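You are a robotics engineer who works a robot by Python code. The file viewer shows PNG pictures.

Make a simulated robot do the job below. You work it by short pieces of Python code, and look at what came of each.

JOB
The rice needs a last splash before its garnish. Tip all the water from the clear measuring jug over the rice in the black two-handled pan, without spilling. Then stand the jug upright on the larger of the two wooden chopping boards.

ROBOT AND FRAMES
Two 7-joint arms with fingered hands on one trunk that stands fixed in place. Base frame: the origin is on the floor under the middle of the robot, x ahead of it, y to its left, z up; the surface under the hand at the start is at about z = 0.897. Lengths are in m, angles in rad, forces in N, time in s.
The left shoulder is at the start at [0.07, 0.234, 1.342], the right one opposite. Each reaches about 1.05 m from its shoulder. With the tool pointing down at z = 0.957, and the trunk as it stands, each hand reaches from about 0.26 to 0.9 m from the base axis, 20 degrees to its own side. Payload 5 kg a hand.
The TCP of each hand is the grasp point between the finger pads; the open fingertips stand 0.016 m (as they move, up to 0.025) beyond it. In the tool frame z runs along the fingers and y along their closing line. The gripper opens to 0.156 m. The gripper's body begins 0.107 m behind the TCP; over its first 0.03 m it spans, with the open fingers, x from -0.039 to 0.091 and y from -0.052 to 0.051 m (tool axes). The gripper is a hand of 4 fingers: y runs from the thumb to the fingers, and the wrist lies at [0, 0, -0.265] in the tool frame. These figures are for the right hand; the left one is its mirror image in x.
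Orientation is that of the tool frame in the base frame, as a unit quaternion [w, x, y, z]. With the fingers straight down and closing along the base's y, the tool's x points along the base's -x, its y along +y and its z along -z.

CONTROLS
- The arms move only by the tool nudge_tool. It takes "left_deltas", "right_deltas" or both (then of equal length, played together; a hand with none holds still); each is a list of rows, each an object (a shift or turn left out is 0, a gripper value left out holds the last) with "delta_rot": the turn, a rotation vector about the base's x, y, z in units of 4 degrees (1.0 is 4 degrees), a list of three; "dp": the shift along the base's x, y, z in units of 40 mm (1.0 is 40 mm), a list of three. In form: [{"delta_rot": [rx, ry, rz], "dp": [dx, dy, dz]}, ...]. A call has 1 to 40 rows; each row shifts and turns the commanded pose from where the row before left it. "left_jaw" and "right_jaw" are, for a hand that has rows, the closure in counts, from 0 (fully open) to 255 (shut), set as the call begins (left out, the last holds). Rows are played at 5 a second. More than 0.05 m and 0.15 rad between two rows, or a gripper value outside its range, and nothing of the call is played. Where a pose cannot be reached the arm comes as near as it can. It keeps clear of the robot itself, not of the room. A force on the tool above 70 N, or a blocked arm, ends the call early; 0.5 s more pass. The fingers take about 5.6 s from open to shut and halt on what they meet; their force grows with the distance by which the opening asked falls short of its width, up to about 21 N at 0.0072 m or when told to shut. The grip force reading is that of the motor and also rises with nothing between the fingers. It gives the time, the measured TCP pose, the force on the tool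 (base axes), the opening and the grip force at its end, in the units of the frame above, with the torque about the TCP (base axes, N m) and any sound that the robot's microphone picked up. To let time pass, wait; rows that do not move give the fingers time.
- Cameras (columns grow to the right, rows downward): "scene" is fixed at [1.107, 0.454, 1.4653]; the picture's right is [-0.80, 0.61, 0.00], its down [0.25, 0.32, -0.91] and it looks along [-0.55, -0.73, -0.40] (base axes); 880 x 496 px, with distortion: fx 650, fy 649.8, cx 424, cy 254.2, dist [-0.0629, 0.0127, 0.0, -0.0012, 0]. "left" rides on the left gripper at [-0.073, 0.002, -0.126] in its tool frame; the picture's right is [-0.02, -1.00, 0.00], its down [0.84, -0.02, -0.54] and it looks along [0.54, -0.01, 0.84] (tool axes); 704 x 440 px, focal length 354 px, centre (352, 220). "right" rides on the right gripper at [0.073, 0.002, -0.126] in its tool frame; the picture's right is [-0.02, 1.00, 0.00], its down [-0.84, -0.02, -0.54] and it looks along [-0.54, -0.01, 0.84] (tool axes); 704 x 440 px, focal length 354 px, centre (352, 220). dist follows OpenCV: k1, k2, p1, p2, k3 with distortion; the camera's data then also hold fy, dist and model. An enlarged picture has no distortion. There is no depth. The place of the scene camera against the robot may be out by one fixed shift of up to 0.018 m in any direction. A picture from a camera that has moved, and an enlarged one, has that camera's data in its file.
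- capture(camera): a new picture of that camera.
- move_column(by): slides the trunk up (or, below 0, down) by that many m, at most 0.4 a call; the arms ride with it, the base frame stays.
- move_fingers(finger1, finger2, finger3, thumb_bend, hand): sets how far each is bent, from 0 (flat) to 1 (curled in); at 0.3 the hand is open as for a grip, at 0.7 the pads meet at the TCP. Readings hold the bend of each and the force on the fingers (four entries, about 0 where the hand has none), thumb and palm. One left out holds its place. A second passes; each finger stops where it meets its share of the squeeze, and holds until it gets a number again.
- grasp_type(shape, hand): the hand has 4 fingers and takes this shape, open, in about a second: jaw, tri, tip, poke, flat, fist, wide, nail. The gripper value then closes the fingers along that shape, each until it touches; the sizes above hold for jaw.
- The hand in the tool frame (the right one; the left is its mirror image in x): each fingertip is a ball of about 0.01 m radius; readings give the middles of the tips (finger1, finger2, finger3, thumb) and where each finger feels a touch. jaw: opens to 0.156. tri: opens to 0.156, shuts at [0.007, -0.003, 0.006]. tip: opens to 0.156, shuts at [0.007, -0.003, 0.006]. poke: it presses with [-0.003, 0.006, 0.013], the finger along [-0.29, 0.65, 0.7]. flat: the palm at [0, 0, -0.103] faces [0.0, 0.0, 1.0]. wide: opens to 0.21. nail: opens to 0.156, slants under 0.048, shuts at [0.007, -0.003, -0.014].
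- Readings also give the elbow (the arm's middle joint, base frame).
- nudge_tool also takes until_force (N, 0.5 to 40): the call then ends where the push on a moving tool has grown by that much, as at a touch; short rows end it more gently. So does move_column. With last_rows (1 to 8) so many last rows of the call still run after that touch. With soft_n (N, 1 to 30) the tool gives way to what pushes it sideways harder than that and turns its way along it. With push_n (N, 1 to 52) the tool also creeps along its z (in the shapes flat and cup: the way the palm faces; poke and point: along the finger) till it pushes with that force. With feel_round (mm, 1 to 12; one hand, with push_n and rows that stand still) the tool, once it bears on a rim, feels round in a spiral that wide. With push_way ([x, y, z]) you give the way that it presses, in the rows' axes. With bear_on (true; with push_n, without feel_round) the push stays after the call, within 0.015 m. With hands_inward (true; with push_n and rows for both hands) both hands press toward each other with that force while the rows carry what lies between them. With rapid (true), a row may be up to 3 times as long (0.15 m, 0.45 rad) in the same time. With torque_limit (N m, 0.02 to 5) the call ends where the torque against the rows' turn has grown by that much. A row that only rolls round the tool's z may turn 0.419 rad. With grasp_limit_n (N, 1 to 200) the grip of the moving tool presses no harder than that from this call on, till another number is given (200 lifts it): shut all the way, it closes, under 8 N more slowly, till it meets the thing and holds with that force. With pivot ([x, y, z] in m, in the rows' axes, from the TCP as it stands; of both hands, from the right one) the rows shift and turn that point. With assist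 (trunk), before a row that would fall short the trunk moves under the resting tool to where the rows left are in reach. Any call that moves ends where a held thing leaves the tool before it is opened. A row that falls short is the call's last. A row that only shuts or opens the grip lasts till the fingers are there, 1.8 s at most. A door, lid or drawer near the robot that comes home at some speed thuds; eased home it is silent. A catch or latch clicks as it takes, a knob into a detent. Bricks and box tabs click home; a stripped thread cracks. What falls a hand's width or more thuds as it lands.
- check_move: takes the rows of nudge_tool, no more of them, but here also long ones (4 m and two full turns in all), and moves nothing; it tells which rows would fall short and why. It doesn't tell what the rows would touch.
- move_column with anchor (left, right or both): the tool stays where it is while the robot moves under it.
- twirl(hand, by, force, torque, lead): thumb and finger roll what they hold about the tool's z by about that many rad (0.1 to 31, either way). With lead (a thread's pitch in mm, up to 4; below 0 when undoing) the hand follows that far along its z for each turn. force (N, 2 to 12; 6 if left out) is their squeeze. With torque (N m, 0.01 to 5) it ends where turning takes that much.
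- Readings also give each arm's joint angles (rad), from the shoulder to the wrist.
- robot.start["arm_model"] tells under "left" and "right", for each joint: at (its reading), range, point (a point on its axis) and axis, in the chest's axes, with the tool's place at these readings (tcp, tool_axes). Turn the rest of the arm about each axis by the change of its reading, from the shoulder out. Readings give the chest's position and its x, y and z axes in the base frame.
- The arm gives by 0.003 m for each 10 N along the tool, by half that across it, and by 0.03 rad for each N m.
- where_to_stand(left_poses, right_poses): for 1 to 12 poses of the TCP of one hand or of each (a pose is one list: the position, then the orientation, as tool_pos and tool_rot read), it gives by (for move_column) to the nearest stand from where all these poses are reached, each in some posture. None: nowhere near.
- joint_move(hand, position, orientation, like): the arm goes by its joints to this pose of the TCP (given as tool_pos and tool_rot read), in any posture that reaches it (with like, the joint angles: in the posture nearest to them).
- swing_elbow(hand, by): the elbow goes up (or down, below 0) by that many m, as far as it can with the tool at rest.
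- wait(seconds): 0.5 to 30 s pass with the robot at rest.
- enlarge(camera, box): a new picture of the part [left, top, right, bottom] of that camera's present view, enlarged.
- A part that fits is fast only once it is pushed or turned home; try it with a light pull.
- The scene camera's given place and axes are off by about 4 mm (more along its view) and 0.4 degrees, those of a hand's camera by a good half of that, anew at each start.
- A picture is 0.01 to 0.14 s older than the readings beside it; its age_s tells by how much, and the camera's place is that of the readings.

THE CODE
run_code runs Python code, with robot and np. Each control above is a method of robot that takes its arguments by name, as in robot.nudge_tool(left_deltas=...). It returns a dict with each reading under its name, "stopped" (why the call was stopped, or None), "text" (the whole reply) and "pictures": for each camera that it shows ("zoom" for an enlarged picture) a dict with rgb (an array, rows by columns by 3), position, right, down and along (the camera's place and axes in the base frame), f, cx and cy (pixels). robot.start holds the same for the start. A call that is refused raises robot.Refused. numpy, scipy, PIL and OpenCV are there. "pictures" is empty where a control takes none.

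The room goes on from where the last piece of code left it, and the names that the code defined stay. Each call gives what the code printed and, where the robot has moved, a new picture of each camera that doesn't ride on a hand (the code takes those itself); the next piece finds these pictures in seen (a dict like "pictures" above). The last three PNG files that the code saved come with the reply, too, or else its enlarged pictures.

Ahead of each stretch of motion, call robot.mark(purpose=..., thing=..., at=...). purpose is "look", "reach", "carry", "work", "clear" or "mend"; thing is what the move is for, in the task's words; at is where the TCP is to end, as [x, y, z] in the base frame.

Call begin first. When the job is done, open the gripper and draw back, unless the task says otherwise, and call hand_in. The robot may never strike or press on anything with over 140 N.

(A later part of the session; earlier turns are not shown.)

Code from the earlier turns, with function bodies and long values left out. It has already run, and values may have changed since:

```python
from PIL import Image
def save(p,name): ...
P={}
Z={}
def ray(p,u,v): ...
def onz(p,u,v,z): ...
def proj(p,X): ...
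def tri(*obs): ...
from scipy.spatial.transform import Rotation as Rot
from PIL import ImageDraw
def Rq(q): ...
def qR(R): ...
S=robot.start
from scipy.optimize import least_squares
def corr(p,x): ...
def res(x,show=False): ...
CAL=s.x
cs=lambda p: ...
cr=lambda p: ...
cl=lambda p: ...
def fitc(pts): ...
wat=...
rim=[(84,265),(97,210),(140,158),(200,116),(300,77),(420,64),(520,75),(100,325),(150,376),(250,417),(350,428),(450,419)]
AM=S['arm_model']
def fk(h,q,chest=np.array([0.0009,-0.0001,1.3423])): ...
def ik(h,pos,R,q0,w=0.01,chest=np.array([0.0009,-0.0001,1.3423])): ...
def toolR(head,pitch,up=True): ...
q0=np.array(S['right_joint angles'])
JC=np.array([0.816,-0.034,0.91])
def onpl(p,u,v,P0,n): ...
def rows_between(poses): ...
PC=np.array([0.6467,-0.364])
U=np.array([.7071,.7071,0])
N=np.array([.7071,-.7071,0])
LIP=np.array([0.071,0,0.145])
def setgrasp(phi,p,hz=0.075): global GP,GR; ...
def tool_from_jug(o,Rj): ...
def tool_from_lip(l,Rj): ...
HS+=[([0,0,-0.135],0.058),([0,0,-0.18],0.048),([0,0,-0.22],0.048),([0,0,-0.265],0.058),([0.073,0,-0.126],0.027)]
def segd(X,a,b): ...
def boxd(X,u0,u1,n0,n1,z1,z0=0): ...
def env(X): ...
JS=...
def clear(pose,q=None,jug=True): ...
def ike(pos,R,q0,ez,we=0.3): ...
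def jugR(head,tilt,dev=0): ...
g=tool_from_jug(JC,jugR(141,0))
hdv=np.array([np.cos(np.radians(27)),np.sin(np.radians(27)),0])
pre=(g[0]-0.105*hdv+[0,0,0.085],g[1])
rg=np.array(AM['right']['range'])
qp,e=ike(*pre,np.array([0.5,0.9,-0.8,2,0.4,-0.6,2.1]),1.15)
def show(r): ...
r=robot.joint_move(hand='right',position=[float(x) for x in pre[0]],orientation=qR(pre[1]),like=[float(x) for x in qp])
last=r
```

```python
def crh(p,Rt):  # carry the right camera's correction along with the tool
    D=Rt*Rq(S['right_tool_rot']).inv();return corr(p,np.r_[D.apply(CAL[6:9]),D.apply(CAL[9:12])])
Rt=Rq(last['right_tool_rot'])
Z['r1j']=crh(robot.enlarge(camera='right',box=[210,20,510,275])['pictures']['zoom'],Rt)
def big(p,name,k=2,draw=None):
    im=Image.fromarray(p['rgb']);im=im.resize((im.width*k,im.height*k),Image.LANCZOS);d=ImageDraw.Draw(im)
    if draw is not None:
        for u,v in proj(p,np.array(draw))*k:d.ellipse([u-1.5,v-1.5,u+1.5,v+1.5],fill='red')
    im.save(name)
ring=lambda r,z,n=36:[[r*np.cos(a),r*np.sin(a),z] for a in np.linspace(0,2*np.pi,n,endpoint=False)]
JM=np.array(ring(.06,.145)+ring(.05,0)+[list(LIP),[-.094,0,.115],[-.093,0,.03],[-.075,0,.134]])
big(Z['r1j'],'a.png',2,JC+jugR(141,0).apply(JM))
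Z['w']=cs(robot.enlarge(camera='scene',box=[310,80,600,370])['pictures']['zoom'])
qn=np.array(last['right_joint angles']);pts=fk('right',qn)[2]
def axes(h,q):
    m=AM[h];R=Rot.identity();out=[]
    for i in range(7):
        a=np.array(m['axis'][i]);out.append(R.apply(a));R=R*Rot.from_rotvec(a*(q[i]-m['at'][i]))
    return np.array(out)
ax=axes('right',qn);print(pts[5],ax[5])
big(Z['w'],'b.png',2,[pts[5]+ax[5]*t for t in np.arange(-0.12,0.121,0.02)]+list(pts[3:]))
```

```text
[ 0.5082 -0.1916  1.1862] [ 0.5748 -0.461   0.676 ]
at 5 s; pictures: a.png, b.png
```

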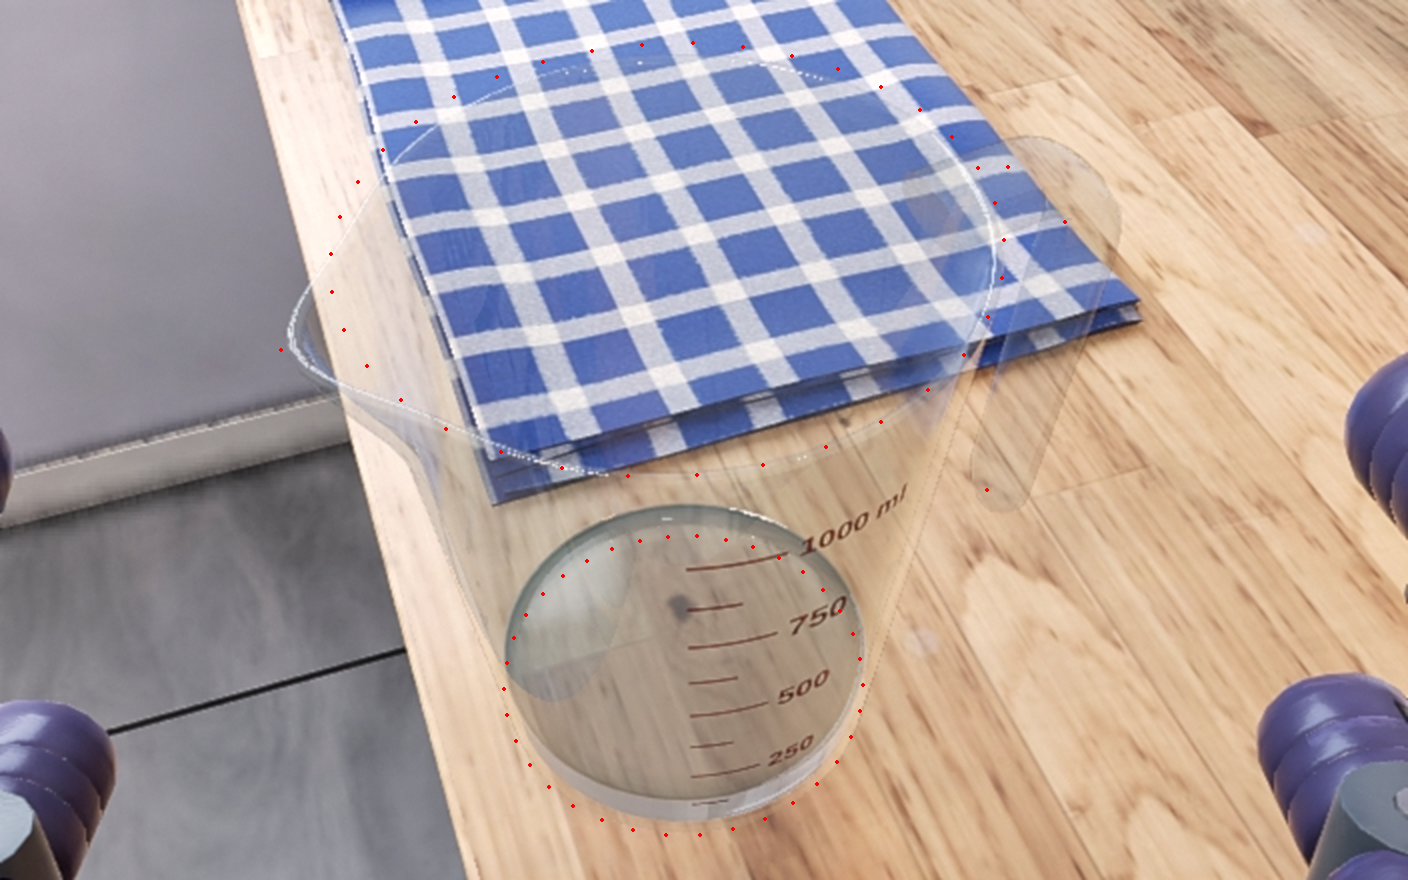

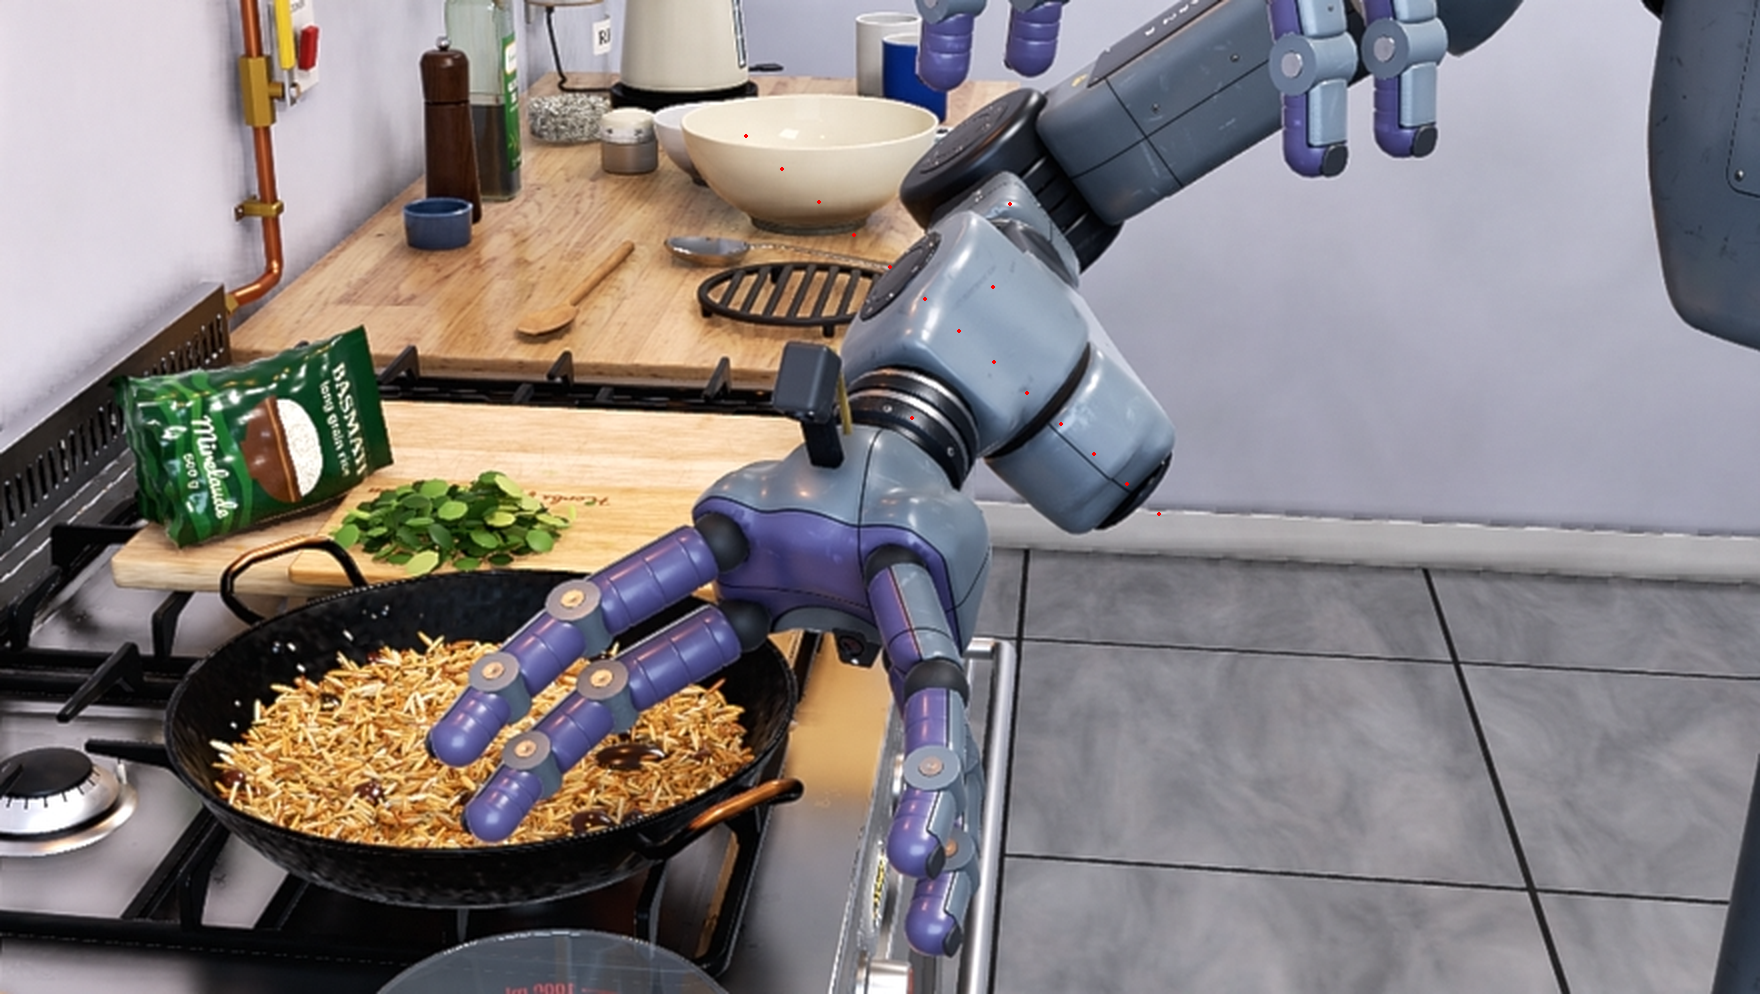

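```python
rim2=np.array([(392,163),(430,128),(500,92),(570,72),(760,62),(825,78),(925,118),(965,165),(997,240),(990,310),(800,459),(600,475)])/2
wat2=np.array([(505,660),(530,585),(600,523),(690,503),(770,520),(840,580),(862,645),(830,730),(760,785),(680,799),(590,778),(530,725)])/2
def fit3(sets,x0):
    f=lambda x:np.array([np.linalg.norm(onz(p,u,v,x[2])[:2]-x[:2])-x[3] for p,ps in sets for u,v in ps])
    s=least_squares(f,x0);return s.x,s.fun.std()
a=fit3([(cs(Z['jugt']),rim),(Z['r1j'],rim2)],[.816,-.034,1.055,.06]);print('rim',a)
print('water',fit3([(cs(Z['jugb']),wat),(Z['r1j'],wat2)],[.816,-.034,.925,.05]))
sp,e=tri((cs(Z['jugt']),763,238),(Z['r1j'],287/2,338/2));print('spout',sp,e,np.linalg.norm(sp[:2]-a[0][:2]),np.degrees(np.arctan2(*(sp[:2]-a[0][:2])[::-1])))
hb,e=tri((cs(Z['jugh']),354,412),(Z['r1j'],1002/2,485/2));print('handle end',hb,e,np.linalg.norm(hb[:2]-a[0][:2]),np.degrees(np.arctan2(*(hb[:2]-a[0][:2])[::-1])))
print('knot',tri((cs(Z['jugb']),400,474),(Z['r1j'],680/2,605/2)),'spot',tri((cs(Z['jugb']),122,340),(Z['r1j'],921/2,642/2)))
def clear(pose,q=None,jug=True,n=3):
    p,R=pose;sp=[(p+R.apply(c),r,'h%d'%i) for i,(c,r) in enumerate(HS)]
    if q is not None:
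        pts=fk('right',q)[2];ax=axes('right',q);sp+=[(pts[3]+(pts[5]-pts[3])*t,0.06,'fa') for t in np.linspace(0,.9,7)]
        f=ax[4]*np.sign(ax[4]@(pts[5]-pts[3]))
        sp+=[(pts[5]-ax[5]*0.075-f*t,0.047,'bulge') for t in(0,0.04,0.08)]
    if jug:
        Rj=R*GR.inv();o=p-Rj.apply(GP);sp+=[(o+Rj.apply(c),0,'jug') for c in JS]
    best={}
    for X,r,nm in sp:
        for k,d in env(X).items():
            if k not in best or d-r<best[k][0]:best[k]=(round(float(d-r),3),nm)
    return sorted([(v[0],k,v[1]) for k,v in best.items()])[:n]
HS[17]=([0,0,-0.18],0.04);HS[18]=([0,0,-0.22],0.045);HS[19]=([0,0,-0.265],0.052);HS.append(([-0.045,0,-0.125],0.016))
for ez in(1.07,1.11,1.16):
    q,e=ike(*g,qn,ez);print('grasp',q.round(2),clear(g,q,False))
    for hd in(60,70,80):
        for T,zl in[(45,1.11),(70,1.06),(90,1.05),(108,1.05)]:
            ps=tool_from_lip(np.r_[PC,zl],jugR(hd,T,-8));q,e=ike(*ps,q,ez);print(hd,T,q.round(2),round(e,3),fk('right',q)[2][5].round(3),clear(ps,q))
```

```text
rim (array([ 0.8158, -0.0353,  1.0534,  0.0592]), np.float64(0.0008080229455213056))
water (array([ 0.8158, -0.0347,  0.9272,  0.048 ]), np.float64(0.0006055182208210523))
spout [0.7623 0.0116 1.0555] [0.0010363631685089052, 0.0010363631685087566] 0.0710870414882234 138.7530774992268
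handle end [ 0.8882 -0.0953  0.9429] [0.0009343387107565525, 0.0009343387107565444] 0.09398396781041982 -39.64145875165871
knot (array([ 0.8337, -0.0245,  0.9152]), [3.70479067777755e-05, 3.704790677754209e-05]) spot (array([ 0.8548, -0.0903,  0.9097]), [0.0002852870645610396, 0.0002852870645607051])
grasp [ 0.49  0.5  -0.85  1.64  0.15 -0.55  2.16] [(0.03, 'ph', 'fa'), (0.047, 'counter', 'h0'), (0.055, 'small', 'fa')]
60 45 [ 0.18  0.7  -0.59  1.93 -0.8  -1.83  2.34] 0.0 [ 0.49  -0.204  1.145] [(0.041, 'rim', 'jug'), (0.049, 'ph', 'jug'), (0.057, 'rice', 'jug')]
60 70 [ 0.2   0.7  -0.68  1.78 -0.99 -1.82  2.06] 0.0 [ 0.497 -0.194  1.079] [(0.027, 'rim', 'bulge'), (0.051, 'rice', 'h2'), (0.052, 'ph', 'jug')]
60 90 [ 0.22  0.69 -0.72  1.72 -1.14 -1.76  1.78] 0.0 [ 0.499 -0.191  1.054] [(0.017, 'rim', 'bulge'), (0.034, 'hob', 'bulge'), (0.044, 'small', 'fa')]
60 108 [ 0.22  0.69 -0.72  1.68 -1.27 -1.68  1.51] 0.0 [ 0.499 -0.192  1.039] [(0.011, 'rim', 'bulge'), (0.023, 'hob', 'bulge'), (0.035, 'rice', 'bulge')]
70 45 [ 0.03  0.72 -0.46  2.01 -0.81 -1.61  2.31] 0.0 [ 0.464 -0.233  1.145] [(0.041, 'rim', 'jug'), (0.044, 'ph', 'jug'), (0.057, 'rice', 'jug')]
70 70 [ 0.05  0.73 -0.55  1.86 -1.03 -1.59  2.08] 0.0 [ 0.47  -0.223  1.079] [(0.027, 'rim', 'bulge'), (0.041, 'ph', 'jug'), (0.042, 'small', 'bulge')]
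70 90 [ 0.07  0.72 -0.58  1.8  -1.19 -1.55  1.83] 0.0 [ 0.472 -0.219  1.054] [(0.018, 'rim', 'bulge'), (0.033, 'small', 'bulge'), (0.035, 'hob', 'bulge')]
70 108 [ 0.07  0.72 -0.58  1.76 -1.33 -1.47  1.59] 0.0 [ 0.471 -0.22   1.039] [(0.012, 'rim', 'bulge'), (0.024, 'hob', 'bulge'), (0.026, 'small', 'bulge')]
80 45 [-0.11  0.72 -0.31  2.06 -0.81 -1.35  2.28] 0.0 [ 0.444 -0.267  1.145] [(0.041, 'rim', 'jug'), (0.044, 'ph', 'jug'), (0.057, 'rice', 'jug')]
80 70 [-0.1   0.73 -0.4   1.92 -1.08 -1.34  2.1 ] 0.0 [ 0.448 -0.256  1.079] [(0.012, 'small', 'bulge'), (0.028, 'rim', 'bulge'), (0.039, 'ph', 'jug')]
80 90 [-0.08  0.73 -0.42  1.85 -1.26 -1.3   1.9 ] 0.0 [ 0.449 -0.252  1.054] [(-0.003, 'small', 'bulge'), (0.019, 'rim', 'bulge'), (0.036, 'hob', 'bulge')]
80 108 [-0.08  0.73 -0.42  1.82 -1.41 -1.23  1.7 ] 0.0 [ 0.449 -0.253  1.039] [(-0.011, 'small', 'bulge'), (0.014, 'rim', 'bulge'), (0.026, 'hob', 'bulge')]
grasp [ 0.65  0.62 -1.08  1.62  0.06 -0.49  2.46] [(0.032, 'ph', 'fa'), (0.047, 'counter', 'h0'), (0.063, 'rim', 'bulge')]
60 45 [ 0.3   0.84 -0.77  1.96 -0.64 -1.93  2.46] 0.0 [ 0.49  -0.204  1.145] [(0.041, 'rim', 'jug'), (0.049, 'ph', 'jug'), (0.057, 'rice', 'jug')]
60 70 [ 0.36  0.83 -0.91  1.8  -0.81 -1.94  2.16] 0.0 [ 0.497 -0.194  1.079] [(0.03, 'rim', 'bulge'), (0.051, 'rice', 'h2'), (0.052, 'ph', 'jug')]
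60 90 [ 0.39  0.82 -0.96  1.73 -0.96 -1.9   1.85] 0.0 [ 0.499 -0.191  1.054] [(0.018, 'rim', 'bulge'), (0.035, 'hob', 'bulge'), (0.047, 'rice', 'bulge')]
60 108 [ 0.39  0.82 -0.97  1.69 -1.09 -1.82  1.57] 0.0 [ 0.499 -0.192  1.039] [(0.012, 'rim', 'bulge'), (0.024, 'hob', 'bulge'), (0.036, 'rice', 'bulge')]
70 45 [ 0.13  0.88 -0.61  2.03 -0.68 -1.7   2.42] 0.0 [ 0.464 -0.233  1.145] [(0.041, 'rim', 'jug'), (0.044, 'ph', 'jug'), (0.057, 'rice', 'jug')]
70 70 [ 0.19  0.88 -0.76  1.88 -0.88 -1.72  2.17] 0.0 [ 0.47  -0.223  1.079] [(0.03, 'rim', 'bulge'), (0.041, 'ph', 'jug'), (0.041, 'small', 'bulge')]
70 90 [ 0.23  0.87 -0.81  1.81 -1.04 -1.69  1.9 ] 0.0 [ 0.472 -0.219  1.054] [(0.019, 'rim', 'bulge'), (0.031, 'small', 'bulge'), (0.036, 'hob', 'bulge')]
70 108 [ 0.23  0.87 -0.82  1.77 -1.17 -1.61  1.64] 0.0 [ 0.471 -0.22   1.039] [(0.013, 'rim', 'bulge'), (0.025, 'hob', 'bulge'), (0.025, 'small', 'bulge')]
80 45 [-0.05  0.89 -0.43  2.07 -0.71 -1.45  2.4 ] 0.0 [ 0.444 -0.267  1.145] [(0.041, 'rim', 'jug'), (0.044, 'ph', 'jug'), (0.057, 'rice', 'jug')]
80 70 [ 0.01  0.9  -0.57  1.93 -0.95 -1.46  2.19] 0.0 [ 0.448 -0.256  1.079] [(0.014, 'small', 'bulge'), (0.031, 'rim', 'bulge'), (0.039, 'ph', 'jug')]
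80 90 [ 0.04  0.9  -0.62  1.86 -1.12 -1.44  1.96] 0.0 [ 0.449 -0.252  1.054] [(-0.001, 'small', 'bulge'), (0.021, 'rim', 'bulge'), (0.037, 'hob', 'bulge')]
80 108 [ 0.05  0.9  -0.63  1.82 -1.27 -1.38  1.74] 0.0 [ 0.449 -0.253  1.039] [(-0.009, 'small', 'bulge'), (0.015, 'rim', 'bulge'), (0.027, 'hob', 'bulge')]
grasp [ 0.86  0.71 -1.36  1.6  -0.07 -0.44  2.81] [(0.01, 'ph', 'bulge'), (0.044, 'rim', 'bulge'), (0.047, 'counter', 'h0')]
60 45 [ 0.48  0.97 -0.99  1.98 -0.47 -2.01  2.58] 0.001 [ 0.489 -0.204  1.145] [(0.041, 'rim', 'jug'), (0.049, 'ph', 'jug'), (0.057, 'rice', 'jug')]
60 70 [ 0.5   0.91 -1.09  1.82 -0.69 -2.01  2.24] 0.001 [ 0.497 -0.194  1.079] [(0.032, 'rim', 'bulge'), (0.051, 'rice', 'h2'), (0.052, 'ph', 'jug')]
60 90 [ 0.6   0.91 -1.23  1.75 -0.79 -2.01  1.95] 0.0 [ 0.499 -0.191  1.054] [(0.021, 'rim', 'bulge'), (0.037, 'hob', 'bulge'), (0.05, 'rice', 'bulge')]
60 108 [ 0.67  0.92 -1.33  1.71 -0.88 -1.97  1.67] 0.0 [ 0.499 -0.192  1.039] [(0.013, 'rim', 'bulge'), (0.026, 'hob', 'bulge'), (0.039, 'rice', 'bulge')]
70 45 [ 0.31  1.04 -0.85  2.05 -0.53 -1.79  2.56] 0.0 [ 0.464 -0.233  1.145] [(0.041, 'rim', 'jug'), (0.044, 'ph', 'jug'), (0.057, 'rice', 'jug')]
70 70 [ 0.44  1.02 -1.07  1.9  -0.7  -1.84  2.29] 0.0 [ 0.47  -0.223  1.079] [(0.034, 'rim', 'bulge'), (0.041, 'ph', 'jug'), (0.043, 'small', 'bulge')]
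70 90 [ 0.49  1.   -1.16  1.83 -0.85 -1.83  2.  ] 0.0 [ 0.472 -0.219  1.054] [(0.022, 'rim', 'bulge'), (0.033, 'small', 'bulge'), (0.038, 'hob', 'bulge')]
70 108 [ 0.51  1.   -1.18  1.79 -0.99 -1.77  1.73] 0.0 [ 0.471 -0.22   1.039] [(0.015, 'rim', 'bulge'), (0.027, 'hob', 'bulge'), (0.027, 'small', 'bulge')]
80 45 [ 0.07  1.07 -0.61  2.09 -0.59 -1.54  2.53] 0.0 [ 0.444 -0.267  1.145] [(0.041, 'rim', 'jug'), (0.044, 'ph', 'jug'), (0.057, 'rice', 'jug')]
80 70 [ 0.21  1.07 -0.85  1.94 -0.81 -1.59  2.3 ] 0.0 [ 0.448 -0.256  1.079] [(0.021, 'small', 'bulge'), (0.034, 'rim', 'bulge'), (0.039, 'ph', 'jug')]
80 90 [ 0.28  1.06 -0.94  1.88 -0.96 -1.59  2.05] 0.0 [ 0.449 -0.252  1.054] [(0.006, 'small', 'bulge'), (0.024, 'rim', 'bulge'), (0.039, 'hob', 'bulge')]
80 108 [ 0.3   1.06 -0.97  1.83 -1.1  -1.55  1.81] 0.0 [ 0.449 -0.253  1.039] [(-0.002, 'small', 'bulge'), (0.017, 'rim', 'bulge'), (0.029, 'hob', 'bulge')]
at 5 s; pictures: none, as the robot has not moved
```

```python
JC=np.array([0.8158,-0.035,0.91]);sd=jugR(140,0).apply([1,0,0]);ad=np.cross([0,0,1],sd)
for u,v in[(763,238),(740,290),(710,335),(694,370),(690,420),(686,490)]:
    X=onpl(cs(Z['jugt']),u,v,JC,ad);print('spout',round((X-JC)@sd,4),round(X[2],4))
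pt=np.array(last['right_tool_pos'])
for u,v,xx in[(720,540,.022),(574,599,.034),(494,669,.033),(455,738,.022),(931,766,.033)]:
    X=onpl(Z['w'],u/2,v/2,pt+Rt.apply([xx,0,0]),Rt.apply([1,0,0]));print(Rt.inv().apply(X-pt))
```

```text
spout 0.0719 1.0546
spout 0.0673 1.0423
spout 0.0614 1.0314
spout 0.0582 1.0229
spout 0.0573 1.0108
spout 0.0563 0.9935
[ 0.022   0.0356 -0.1087]
[ 0.034   0.0691 -0.0577]
[ 0.033   0.0829 -0.0201]
[0.022  0.0888 0.005 ]
[ 0.033  -0.0849 -0.0188]
at 5 s; pictures: none, as the robot has not moved
```

```python
_env=env
def env(X):
    d=_env(X);d['ph']=min(segd(X,[.603,-.181,1.007],[.68,-.181,1.007]),segd(X,[.615,-.547,1.007],[.69,-.547,1.007]))-0.005;return d
from scipy.spatial.transform import Slerp
from scipy.interpolate import PchipInterpolator, CubicSpline
setgrasp(113,27,0.068);GP=GP-0.003*toolR(-113,0).apply([0,0,1])
g=tool_from_jug(JC,jugR(140,0));print(g[0])
def now(r): return (np.array(r['right_tool_pos']),Rq(r['right_tool_rot']))
ease=lambda t:t*t*(3-2*t)
def bez(ps,t):
    ps=[np.array(p,float) for p in ps]
    while len(ps)>1: ps=[a+(b-a)*t for a,b in zip(ps[:-1],ps[1:])]
    return ps[0]
sl=Slerp([0,1],Rot.concatenate([pre[1],g[1]]))
app=[(bez([pre[0],g[0]-0.07*hdv+[0,0,0.022],g[0]],ease(t)),sl(min(1,1.5*ease(t)))) for t in np.linspace(0,1,12)]
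q=qn
for ps in app:
    q,e=ik('right',*ps,q);tip=ps[0]+ps[1].apply([0.022,-0.076,0.01])
    print(ps[0],q.round(2),clear(ps,q,False),'tip-spout',round(segd(tip,JC+sd*.072+[0,0,.145],JC+sd*.058+[0,0,.113])-0.01,3))
LC=np.r_[PC,0]-0.02*N
key=[pre,g,tool_from_jug(JC+[0,-0.01,0.05],jugR(138,0)),tool_from_jug(JC+[-0.01,-0.11,0.115],jugR(120,0)),tool_from_jug(np.array([0.72,-0.30,1.035]),jugR(90,8,-10)),
 tool_from_lip(LC+[0,0,1.13],jugR(68,35,-10)),tool_from_lip(LC+[0,0,1.065],jugR(66,68,-10)),tool_from_lip(LC+[0,0,1.055],jugR(66,88,-10)),tool_from_lip(LC+[0,0,1.06],jugR(66,106,-10)),
 tool_from_lip(LC+[0,0,1.13],jugR(68,35,-10)),tool_from_jug(np.array([0.5,-0.56,1.04]),jugR(80,0)),tool_from_jug(-0.222*U+0.74*N+[0,0,1.0],jugR(90,0)),tool_from_jug(-0.222*U+0.74*N+[0,0,0.956],jugR(90,0))]
for ps in key:
    q,e=ike(*ps,q,1.11);print(ps[0],q.round(2),round(e,3),clear(ps,q))
print(robot.check_move(right_deltas=rows_between(key))['text'])
```

```text
[ 0.8131 -0.0364  0.978 ]
[ 0.7224 -0.0817  1.078 ] [ 0.48  0.88 -0.9   2.08  0.16 -0.66  2.41] [(0.055, 'ph', 'h6'), (0.061, 'left', 'h19'), (0.089, 'rim', 'h6')] tip-spout 0.061
[ 0.7238 -0.081   1.0744] [ 0.48  0.88 -0.9   2.07  0.16 -0.66  2.41] [(0.052, 'ph', 'h6'), (0.064, 'left', 'h19'), (0.086, 'rim', 'h6')] tip-spout 0.058
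[ 0.7276 -0.0792  1.0648] [ 0.48  0.86 -0.91  2.05  0.15 -0.65  2.4 ] [(0.046, 'ph', 'h6'), (0.072, 'left', 'h19'), (0.08, 'rim', 'h6')] tip-spout 0.049
[ 0.7339 -0.0761  1.0514] [ 0.48  0.84 -0.92  2.01  0.14 -0.64  2.4 ] [(0.038, 'ph', 'h6'), (0.074, 'rim', 'h6'), (0.083, 'left', 'h19')] tip-spout 0.038
[ 0.7425 -0.0719  1.0362] [ 0.49  0.8  -0.94  1.96  0.14 -0.63  2.39] [(0.035, 'ph', 'h6'), (0.07, 'rim', 'h6'), (0.09, 'counter', 'h4')] tip-spout 0.027
[ 0.7533 -0.0666  1.0211] [ 0.5   0.77 -0.95  1.91  0.14 -0.61  2.37] [(0.027, 'ph', 'h7'), (0.07, 'rim', 'h7'), (0.075, 'counter', 'h4')] tip-spout 0.02
[ 0.7656 -0.0604  1.0075] [ 0.53  0.73 -0.97  1.85  0.14 -0.6   2.36] [(0.026, 'ph', 'h7'), (0.061, 'counter', 'h4'), (0.068, 'rim', 'h16')] tip-spout 0.015
[ 0.7787 -0.0538  0.9963] [ 0.55  0.69 -0.99  1.78  0.15 -0.59  2.34] [(0.025, 'ph', 'h16'), (0.05, 'counter', 'h0'), (0.069, 'rim', 'h16')] tip-spout 0.016
[ 0.7915 -0.0474  0.9879] [ 0.57  0.65 -1.    1.72  0.15 -0.57  2.33] [(0.027, 'ph', 'h16'), (0.042, 'counter', 'h4'), (0.068, 'rim', 'fa')] tip-spout 0.023
[ 0.8025 -0.0418  0.9823] [ 0.59  0.61 -1.01  1.68  0.16 -0.56  2.32] [(0.03, 'ph', 'h16'), (0.036, 'counter', 'h0'), (0.063, 'rim', 'fa')] tip-spout 0.033
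[ 0.8102 -0.0378  0.9791] [ 0.6   0.59 -1.01  1.64  0.16 -0.55  2.32] [(0.033, 'counter', 'h0'), (0.034, 'ph', 'h16'), (0.06, 'rim', 'fa')] tip-spout 0.041
[ 0.8131 -0.0364  0.978 ] [ 0.61  0.58 -1.01  1.63  0.16 -0.55  2.31] [(0.032, 'counter', 'h4'), (0.033, 'ph', 'fa'), (0.059, 'rim', 'fa')] tip-spout 0.044
[ 0.7224 -0.0817  1.078 ] [ 0.38  0.81 -0.78  2.09  0.2  -0.7   2.28] 0.0 [(0.055, 'ph', 'h6'), (0.061, 'left', 'h19'), (0.089, 'rim', 'h6')]
[ 0.8131 -0.0364  0.978 ] [ 0.65  0.61 -1.08  1.63  0.14 -0.53  2.39] 0.0 [(0.0, 'counter', 'jug'), (0.034, 'ph', 'fa'), (0.061, 'rim', 'fa')]
[ 0.8131 -0.0463  1.028 ] [ 0.64  0.62 -0.98  1.72  0.21 -0.66  2.31] 0.0 [(0.05, 'counter', 'jug'), (0.057, 'ph', 'h16'), (0.083, 'small', 'fa')]
[ 0.8028 -0.1454  1.093 ] [ 0.56  0.68 -0.82  1.89  0.06 -0.96  2.5 ] 0.0 [(0.031, 'left', 'h19'), (0.079, 'ph', 'jug'), (0.08, 'rim', 'jug')]
[ 0.7189 -0.2895  1.1022] [ 0.42  0.78 -0.78  2.05 -0.25 -1.44  2.76] 0.0 [(0.031, 'left', 'h19'), (0.036, 'rim', 'jug'), (0.064, 'rice', 'jug')]
[ 0.5871 -0.4404  1.1066] [ 0.13  0.88 -0.6   2.12 -0.53 -1.81  2.53] 0.0 [(0.05, 'rim', 'jug'), (0.058, 'rice', 'jug'), (0.059, 'ph', 'jug')]
[ 0.5859 -0.4358  1.1004] [ 0.26  0.87 -0.83  1.92 -0.78 -1.91  2.15] 0.0 [(0.039, 'rim', 'jug'), (0.051, 'rice', 'h1'), (0.059, 'ph', 'jug')]
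[ 0.596  -0.4209  1.1215] [ 0.3   0.85 -0.89  1.84 -0.93 -1.9   1.85] 0.0 [(0.04, 'rim', 'bulge'), (0.055, 'hob', 'bulge'), (0.06, 'small', 'bulge')]
[ 0.6096 -0.4007  1.1478] [ 0.32  0.85 -0.91  1.81 -1.07 -1.83  1.55] 0.0 [(0.03, 'rim', 'bulge'), (0.047, 'hob', 'bulge'), (0.059, 'small', 'bulge')]
[ 0.5871 -0.4404  1.1066] [ 0.12  0.88 -0.6   2.12 -0.53 -1.81  2.53] 0.0 [(0.05, 'rim', 'jug'), (0.058, 'rice', 'jug'), (0.059, 'ph', 'jug')]
[ 0.4975 -0.5584  1.108 ] [-0.77  0.53  0.49  2.49 -0.06 -1.    2.46] 0.0 [(0.045, 'herbs', 'jug'), (0.058, 'bag', 'jug'), (0.067, 'rim', 'jug')]
[ 0.3635 -0.6791  1.068 ] [-0.88  0.16  1.01  2.41  0.91 -0.73  1.46] 0.0 [(0.045, 'small', 'jug'), (0.062, 'herbs', 'jug'), (0.078, 'bag', 'jug')]
[ 0.3635 -0.6791  1.024 ] [-0.89  0.14  0.93  2.35  0.89 -0.64  1.42] 0.0 [(0.027, 'small', 'h0'), (0.047, 'herbs', 'h0'), (0.056, 'hob', 'jug')]
every row is in reach
right fingertips at the last pose, as now bent (base frame): [[0.344, -0.765, 1.041], [0.325, -0.757, 1.002], [0.393, -0.597, 1.002], [0.412, -0.604, 1.041]]
at 5 s; pictures: scene
```

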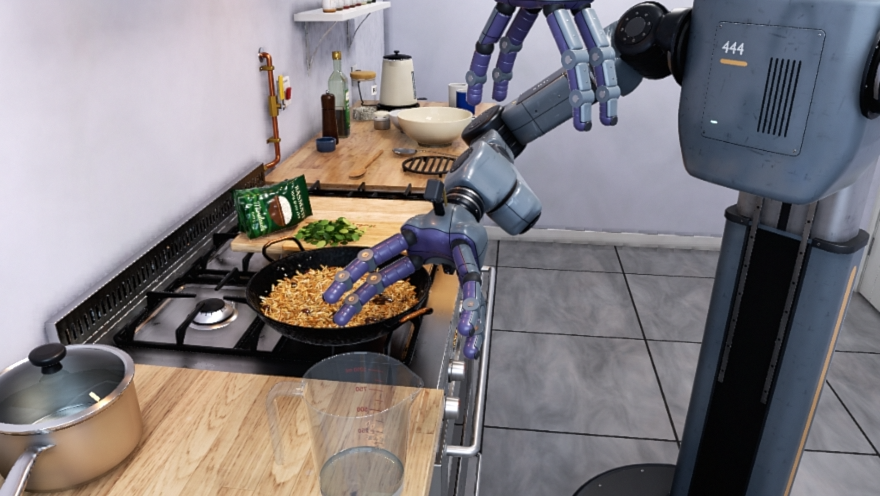

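```python
robot.mark(purpose='reach',thing='clear measuring jug',at=[float(x) for x in g[0]])
r=robot.nudge_tool(right_deltas=rows_between(app),right_jaw=36);show(r);last=r;cmd=g
P['r2']=robot.capture(camera='right')['pictures']['right'];save(P['r2'],'r2.png')
Z['j2']=cs(robot.enlarge(camera='scene',box=[240,330,480,496])['pictures']['zoom'])
JM=np.array(ring(.0592,.144)+ring(.05,0)+[list(LIP),[-.094,0,.115],[-.094,0,.033],[-.075,0,.134]])
big(Z['j2'],'a.png',1,JC+jugR(140,0).apply(JM))
```

```text
None t 7.3
  right_tool_pos [0.8121, -0.0351, 0.9769]
  right_tool_rot [-0.121, 0.829, 0.199, 0.509]
  right_wrist_force [0.1, -0.3, 0.9]
  right_torque [0.0, 0.01, 0.0]
  right_finger_gap 0.1332
  right_grip_force 0.1
  right_shape jaw
  right_bend [0.36, 0.36, 0.36, 0.37]
  right_finger forces [0.0, 0.1, 0.0, 0.1, 0.0, 0.0]
  right_fingertips [[0.0217, 0.0766, 0.007], [-0.0223, 0.0757, 0.0072], [-0.0224, -0.0759, 0.0073], [0.0218, -0.0748, 0.006]]
  right_joint angles [0.607, 0.585, -1.018, 1.63, 0.159, -0.552, 2.314]
  right_elbow [0.2605, -0.4025, 1.0996]
  chest position [0.0009, 0.0001, 1.3422]
at 7 s; pictures: scene, r2.png, a.png
```

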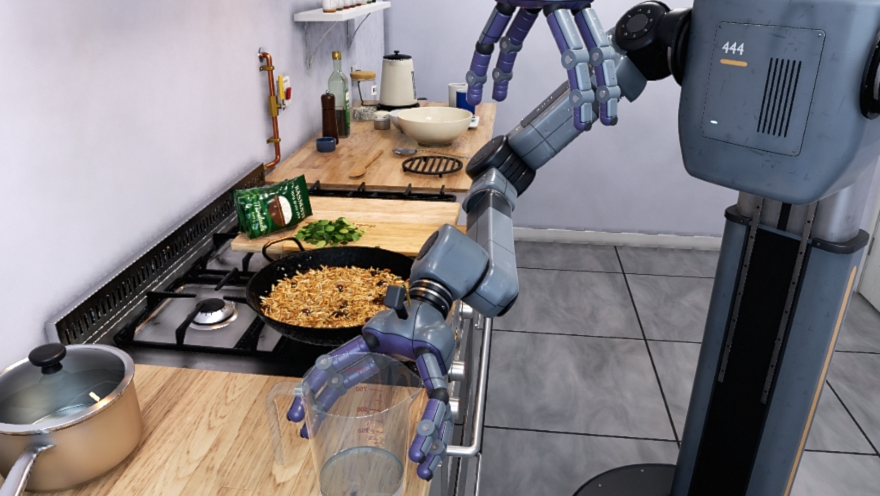

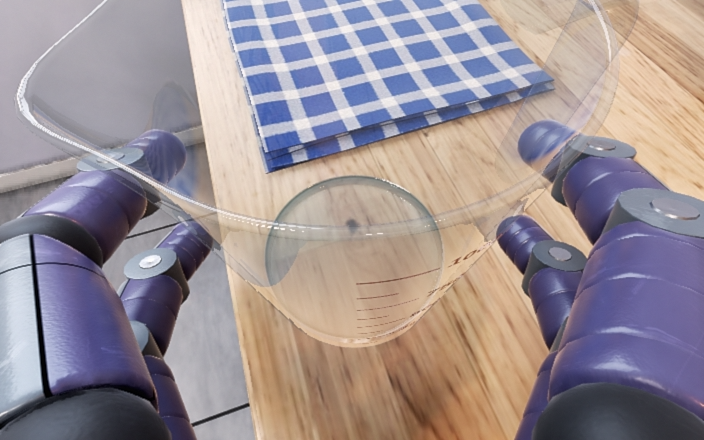

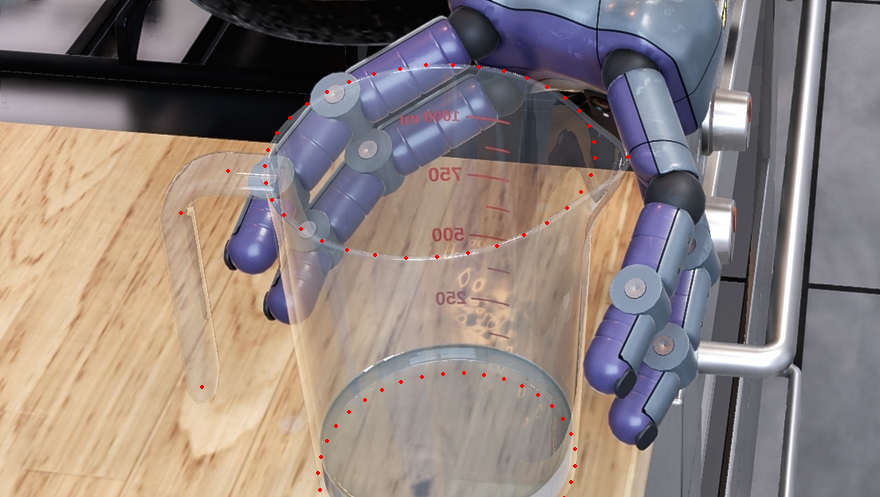

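```python
g2=(g[0]+0.003*hdv+np.array([0.0006,-0.0012,0]),g[1])
robot.mark(purpose='reach',thing='clear measuring jug',at=[float(x) for x in g2[0]])
r=robot.nudge_tool(right_deltas=rows_between([g,g2,g2,g2,g2,g2,g2]),right_jaw=120);show(r);last=r;cmd=g2
print(r['text'])
P['r3']=robot.capture(camera='right')['pictures']['right'];save(P['r3'],'r3.png')
Z['j3']=cs(robot.enlarge(camera='scene',box=[240,330,480,496])['pictures']['zoom'])
big(Z['j3'],'a.png',1,JC+jugR(140,0).apply(JM))
```

```text
None t 8.7
  right_tool_pos [0.8172, -0.0355, 0.9779]
  right_tool_rot [-0.121, 0.83, 0.2, 0.507]
  right_wrist_force [0.6, 0.2, -0.5]
  right_mean force [-0.28, -0.05, -0.06]
  right_torque [-0.07, 0.06, -0.04]
  right_finger_gap 0.1031
  right_grip_force 20.9
  right_shape jaw
  right_bend [0.44, 0.45, 0.44, 0.43]
  right_finger forces [21.0, 19.1, 18.8, 0.1, 20.4, 0.0]
  right_fingertips [[0.0213, 0.0598, 0.0054], [-0.0219, 0.0584, 0.0061], [-0.0221, -0.0605, 0.0058], [0.0218, -0.0613, 0.0058]]
  right_touch [[0.0224, 0.0529, 0.0058], [-0.0217, 0.0528, 0.0072], [-0.0217, -0.0541, 0.0054], [0.0216, -0.0588, -0.0244]]
  right_joint angles [0.616, 0.578, -1.019, 1.618, 0.169, -0.55, 2.309]
  right_elbow [0.2644, -0.4045, 1.0998]
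  chest position [0.0011, -0.0, 1.3422]
time: 8.7
left_tool_pos: [0.5311, -0.0685, 1.3115]
left_tool_rot: [0.001, -0.002, 1.0, 0.0]
left_wrist_force: [-0.7, -0.8, 0.4]
left_mean force: [-0.23, -0.04, 0.08]
left_torque: [0.02, 0.0, 0.0]
left_finger_gap: 0.156
left_grip_force: 0.1
left_shape: jaw
left_bend: [0.3, 0.3, 0.3, 0.3]
left_finger forces: [0.1, 0.0, 0.0, 0.0, 0.1, 0.0]
left_fingertips: [[-0.0223, 0.0885, 0.0058], [0.0229, 0.0878, 0.0054], [0.0218, -0.0878, 0.0056], [-0.022, -0.0883, 0.0056]]
left_joint angles: [2.018, 0.339, -1.599, 1.414, -1.169, 1.752, -0.463]
left_elbow: [0.3789, 0.3193, 1.4885]
right_tool_pos: [0.8172, -0.0355, 0.9779]
right_tool_rot: [-0.121, 0.83, 0.2, 0.507]
right_wrist_force: [0.6, 0.2, -0.5]
right_mean force: [-0.28, -0.05, -0.06]
right_torque: [-0.07, 0.06, -0.04]
right_finger_gap: 0.1031
right_grip_force: 20.9
right_shape: jaw
right_bend: [0.44, 0.45, 0.44, 0.43]
right_finger forces: [21.0, 19.1, 18.8, 0.1, 20.4, 0.0]
right_fingertips: [[0.0213, 0.0598, 0.0054], [-0.0219, 0.0584, 0.0061], [-0.0221, -0.0605, 0.0058], [0.0218, -0.0613, 0.0058]]
right_touch: [[0.0224, 0.0529, 0.0058], [-0.0217, 0.0528, 0.0072], [-0.0217, -0.0541, 0.0054], [0.0216, -0.0588, -0.0244]]
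right_joint angles: [0.616, 0.578, -1.019, 1.618, 0.169, -0.55, 2.309]
right_elbow: [0.2644, -0.4045, 1.0998]
right joints allow a turn about the tool's z of: [1.745, -6.283]
trunk travel left (down, up): [-0.728, 0.212]
chest position: [0.0011, -0.0, 1.3422]
chest axes: [[1.0, 0.0, -0.0003], [0.0, 1.0, 0.0001], [0.0003, -0.0001, 1.0]]
at 9 s; pictures: scene, r3.png, a.png
```

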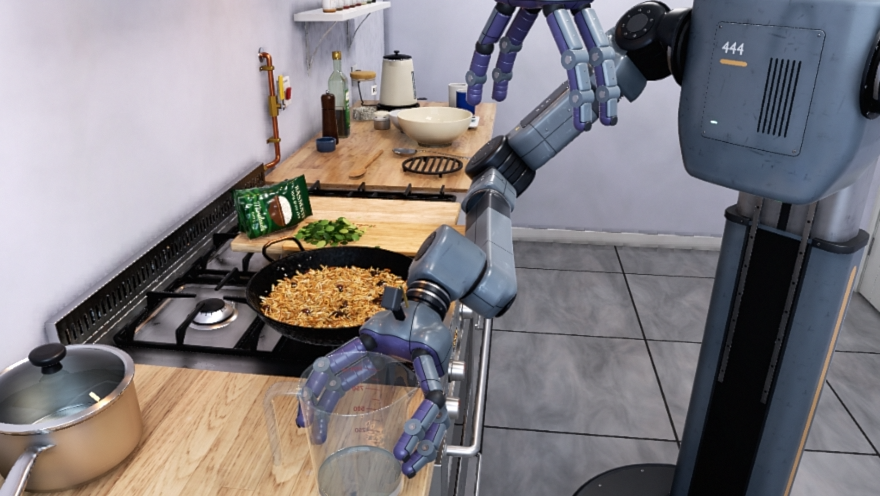

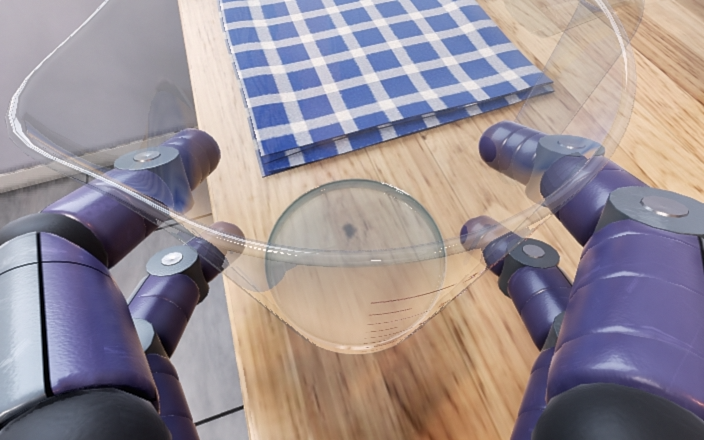

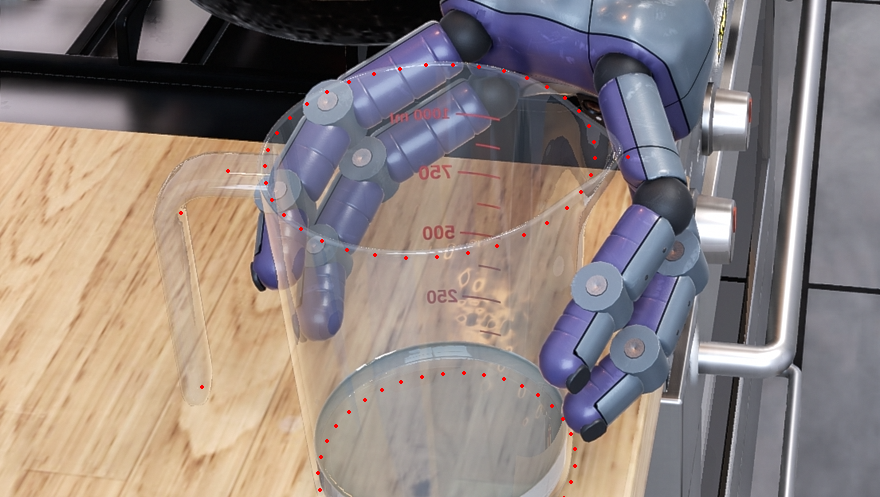

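```python
pt,Rt=now(last);p3=crh(P['r3'],Rt)
a=fit3([(Z['j3'],[(262,168),(300,110),(440,63),(520,75),(290,222),(400,256),(480,246)]),(p3,[(250,245),(350,257),(450,245),(550,205),(620,135),(636,80),(612,0)])],[.816,-.034,1.055,.06]);print(a)
b=fit3([(Z['j3'],[(315,435),(345,380),(440,342),(520,363)]),(p3,[(265,250),(300,197),(355,179),(410,197),(446,250)])],[.816,-.034,.925,.05]);print(b)
sp,e=tri((Z['j3'],622,155),(p3,8,120));print(sp,e,np.degrees(np.arctan2(*(sp[:2]-a[0][:2])[::-1])))
hb=onz(Z['j3'],196,390,0.943);print(hb,np.degrees(np.arctan2(*(hb[:2]-a[0][:2])[::-1])))
```

```text
(array([ 0.8165, -0.0368,  1.0542,  0.059 ]), np.float64(0.0008071146650246942))
(array([ 0.8175, -0.0369,  0.9266,  0.0481]), np.float64(0.0007178581406135226))
[0.7615 0.0067 1.0533] [0.00037992731609540827, 0.00037992731609556044] 141.68321821254764
[ 0.8902 -0.0954  0.943 ] -38.474585371842615
at 9 s; pictures: none, as the robot has not moved
```

```python
J0=np.array([0.817,-0.037,0.91]);H0=141.7
GR=jugR(H0,0).inv()*cmd[1];GP=jugR(H0,0).inv().apply(cmd[0]-J0);print(GP)
DEV=-10
def st2pose(s): return tool_from_jug(np.array(s[:3]),jugR(s[3],s[4],DEV))
def lipstate(l,hd,T): return np.r_[l-jugR(hd,T,DEV).apply(LIP),hd,T]
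LC=np.r_[PC,0]-0.02*N-0.008*U
def path(keys,n,w=None):
    keys=np.array(keys,float)
    ps=[st2pose(k) for k in keys]
    d=np.r_[0,np.cumsum([np.hypot(np.linalg.norm(a[0]-b[0]),0.2*(a[1]*b[1].inv()).magnitude()) for a,b in zip(ps[:-1],ps[1:])])]
    f=PchipInterpolator(d/d[-1],keys)
    v=np.minimum(1,np.minimum(np.arange(n)+.6,n-np.arange(n)-.4)/(n*0.22));s=np.r_[0,np.cumsum(v)]/v.sum()
    return [f(t) for t in s]
K=[np.r_[J0,H0,0],np.r_[J0+[0,-0.003,0.025],H0,0],np.r_[J0+[0.003,-0.085,0.092],134,0],[0.785,-0.24,1.025,112,3],[0.69,-0.38,1.04,85,17],lipstate(LC+[0,0,1.118],68,40)]
sts=path(K,30);poses=[st2pose(s) for s in sts];q=np.array(last['right_joint angles'])
for s,ps in zip(sts,poses):
    q,e=ik('right',*ps,q);print(s.round(3),q.round(2),clear(ps,q))
rows=rows_between(poses);print(max(np.linalg.norm(x['dp']) for x in rows)*.04,max(np.linalg.norm(x['delta_rot']) for x in rows)*4)
print(robot.check_move(right_deltas=rows)['text'])
```

```text
[ 0.001  -0.0003  0.068 ]
[  0.817  -0.037   0.91  141.7     0.   ] [ 0.61  0.58 -1.02  1.62  0.17 -0.55  2.31] [(0.0, 'counter', 'jug'), (0.032, 'ph', 'fa'), (0.059, 'rim', 'fa')]
[  0.817  -0.037   0.913 141.7     0.   ] [ 0.62  0.58 -1.02  1.62  0.17 -0.55  2.31] [(0.003, 'counter', 'jug'), (0.034, 'ph', 'fa'), (0.061, 'rim', 'fa')]
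[  0.817  -0.038   0.92  141.7     0.   ] [ 0.63  0.59 -1.02  1.64  0.18 -0.56  2.31] [(0.01, 'counter', 'jug'), (0.04, 'ph', 'h16'), (0.066, 'rim', 'fa')]
[  0.817  -0.039   0.93  141.7     0.   ] [ 0.64  0.6  -1.02  1.66  0.2  -0.58  2.3 ] [(0.02, 'counter', 'jug'), (0.044, 'ph', 'h16'), (0.073, 'rim', 'fa')]
[  0.817  -0.042   0.942 141.611   0.   ] [ 0.65  0.62 -1.02  1.68  0.23 -0.6   2.3 ] [(0.032, 'counter', 'jug'), (0.048, 'ph', 'h16'), (0.082, 'rim', 'fa')]
[  0.817  -0.052   0.957 140.941   0.   ] [ 0.66  0.64 -1.01  1.71  0.25 -0.62  2.3 ] [(0.047, 'counter', 'jug'), (0.051, 'ph', 'h16'), (0.09, 'rim', 'bulge')]
[  0.818  -0.07    0.973 139.429   0.   ] [ 0.67  0.68 -0.99  1.75  0.26 -0.65  2.31] [(0.055, 'ph', 'h16'), (0.063, 'counter', 'jug'), (0.081, 'left', 'fa')]
[  0.819  -0.095   0.99  137.025   0.   ] [ 0.67  0.71 -0.96  1.78  0.27 -0.68  2.33] [(0.058, 'ph', 'h21'), (0.07, 'left', 'h19'), (0.08, 'counter', 'jug')]
[  0.82   -0.119   1.001 134.386   0.   ] [ 0.66  0.75 -0.94  1.81  0.26 -0.71  2.36] [(0.061, 'ph', 'h21'), (0.062, 'left', 'h19'), (0.09, 'rim', 'h6')]
[  0.819  -0.14    1.007 131.419   0.106] [ 0.64  0.77 -0.91  1.83  0.24 -0.75  2.4 ] [(0.058, 'left', 'h19'), (0.065, 'ph', 'h21'), (0.085, 'rim', 'h6')]
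[  0.814  -0.163   1.013 127.562   0.471] [ 0.61  0.79 -0.88  1.86  0.18 -0.8   2.45] [(0.055, 'left', 'h19'), (0.068, 'rim', 'jug'), (0.07, 'ph', 'h21')]
[  0.807  -0.185   1.017 123.146   1.043] [ 0.58  0.8  -0.85  1.89  0.12 -0.86  2.51] [(0.05, 'rim', 'jug'), (0.053, 'left', 'h19'), (0.074, 'ph', 'jug')]
[  0.798  -0.208   1.02  118.521   1.765] [ 0.55  0.82 -0.83  1.92  0.06 -0.93  2.57] [(0.036, 'rim', 'jug'), (0.051, 'left', 'h19'), (0.068, 'ph', 'jug')]
[  0.789  -0.23    1.024 114.033   2.583] [ 0.52  0.83 -0.82  1.94  0.   -0.99  2.63] [(0.032, 'rim', 'jug'), (0.049, 'left', 'h19'), (0.065, 'rice', 'jug')]
[  0.78   -0.251   1.026 109.919   3.507] [ 0.5   0.84 -0.8   1.96 -0.04 -1.06  2.67] [(0.034, 'rim', 'jug'), (0.049, 'left', 'h19'), (0.063, 'rice', 'jug')]
[  0.769  -0.272   1.029 105.774   4.849] [ 0.48  0.86 -0.79  1.98 -0.08 -1.13  2.7 ] [(0.035, 'rim', 'jug'), (0.048, 'left', 'h19'), (0.063, 'rice', 'jug')]
[  0.757  -0.293   1.031 101.592   6.592] [ 0.47  0.87 -0.79  2.   -0.13 -1.2   2.73] [(0.035, 'rim', 'jug'), (0.047, 'left', 'h19'), (0.063, 'rice', 'jug')]
[ 0.743 -0.314  1.033 97.457  8.659] [ 0.45  0.88 -0.79  2.02 -0.17 -1.28  2.75] [(0.034, 'rim', 'jug'), (0.047, 'left', 'h19'), (0.062, 'rice', 'jug')]
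[ 0.728 -0.334  1.035 93.457 10.973] [ 0.44  0.89 -0.79  2.03 -0.2  -1.36  2.76] [(0.039, 'rim', 'jug'), (0.047, 'left', 'h19'), (0.061, 'rice', 'jug')]
[ 0.712 -0.354  1.037 89.675 13.458] [ 0.43  0.9  -0.8   2.04 -0.24 -1.44  2.76] [(0.049, 'left', 'h19'), (0.051, 'rim', 'jug'), (0.061, 'rice', 'jug')]
[ 0.696 -0.373  1.039 86.197 16.035] [ 0.42  0.91 -0.8   2.05 -0.26 -1.51  2.76] [(0.051, 'left', 'h19'), (0.061, 'rice', 'jug'), (0.065, 'rim', 'jug')]
[ 0.679 -0.391  1.041 83.046 18.706] [ 0.41  0.92 -0.81  2.06 -0.29 -1.57  2.76] [(0.054, 'left', 'h19'), (0.06, 'rice', 'jug'), (0.075, 'rim', 'jug')]
[ 0.661 -0.409  1.043 80.05  21.701] [ 0.4   0.94 -0.81  2.07 -0.31 -1.63  2.75] [(0.059, 'left', 'h19'), (0.06, 'rice', 'jug'), (0.079, 'rim', 'jug')]
[ 0.642 -0.426  1.045 77.203 25.014] [ 0.39  0.95 -0.82  2.08 -0.33 -1.69  2.74] [(0.059, 'rice', 'jug'), (0.064, 'left', 'h19'), (0.077, 'rim', 'jug')]
[ 0.622 -0.443  1.047 74.523 28.612] [ 0.38  0.98 -0.83  2.08 -0.35 -1.75  2.72] [(0.058, 'rice', 'jug'), (0.071, 'rim', 'jug'), (0.072, 'left', 'h19')]
[ 0.604 -0.456  1.048 72.39  31.863] [ 0.36  1.   -0.84  2.09 -0.37 -1.8   2.7 ] [(0.057, 'rice', 'jug'), (0.065, 'rim', 'jug'), (0.071, 'ph', 'jug')]
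[ 0.589 -0.467  1.05  70.744 34.656] [ 0.35  1.01 -0.85  2.1  -0.39 -1.84  2.69] [(0.057, 'rice', 'jug'), (0.059, 'rim', 'jug'), (0.064, 'ph', 'jug')]
[ 0.576 -0.476  1.051 69.525 36.91 ] [ 0.34  1.03 -0.86  2.1  -0.4  -1.87  2.67] [(0.051, 'rim', 'jug'), (0.056, 'rice', 'jug'), (0.059, 'ph', 'jug')]
[ 0.567 -0.482  1.051 68.684 38.573] [ 0.33  1.04 -0.86  2.11 -0.41 -1.89  2.67] [(0.046, 'rim', 'jug'), (0.055, 'ph', 'jug'), (0.056, 'rice', 'jug')]
[ 0.562 -0.485  1.052 68.184 39.609] [ 0.33  1.05 -0.87  2.11 -0.41 -1.9   2.66] [(0.043, 'rim', 'jug'), (0.053, 'ph', 'jug'), (0.055, 'rice', 'jug')]
[ 0.56  -0.487  1.052 68.    40.   ] [ 0.32  1.05 -0.87  2.11 -0.41 -1.9   2.66] [(0.041, 'rim', 'jug'), (0.052, 'ph', 'jug'), (0.055, 'rice', 'jug')]
0.029700298578331383 4.681691677986078
every row is in reach
right fingertips at the last pose, as now bent (base frame): [[0.563, -0.48, 1.156], [0.536, -0.487, 1.122], [0.609, -0.428, 1.048], [0.637, -0.419, 1.08]]
at 9 s; pictures: scene
```

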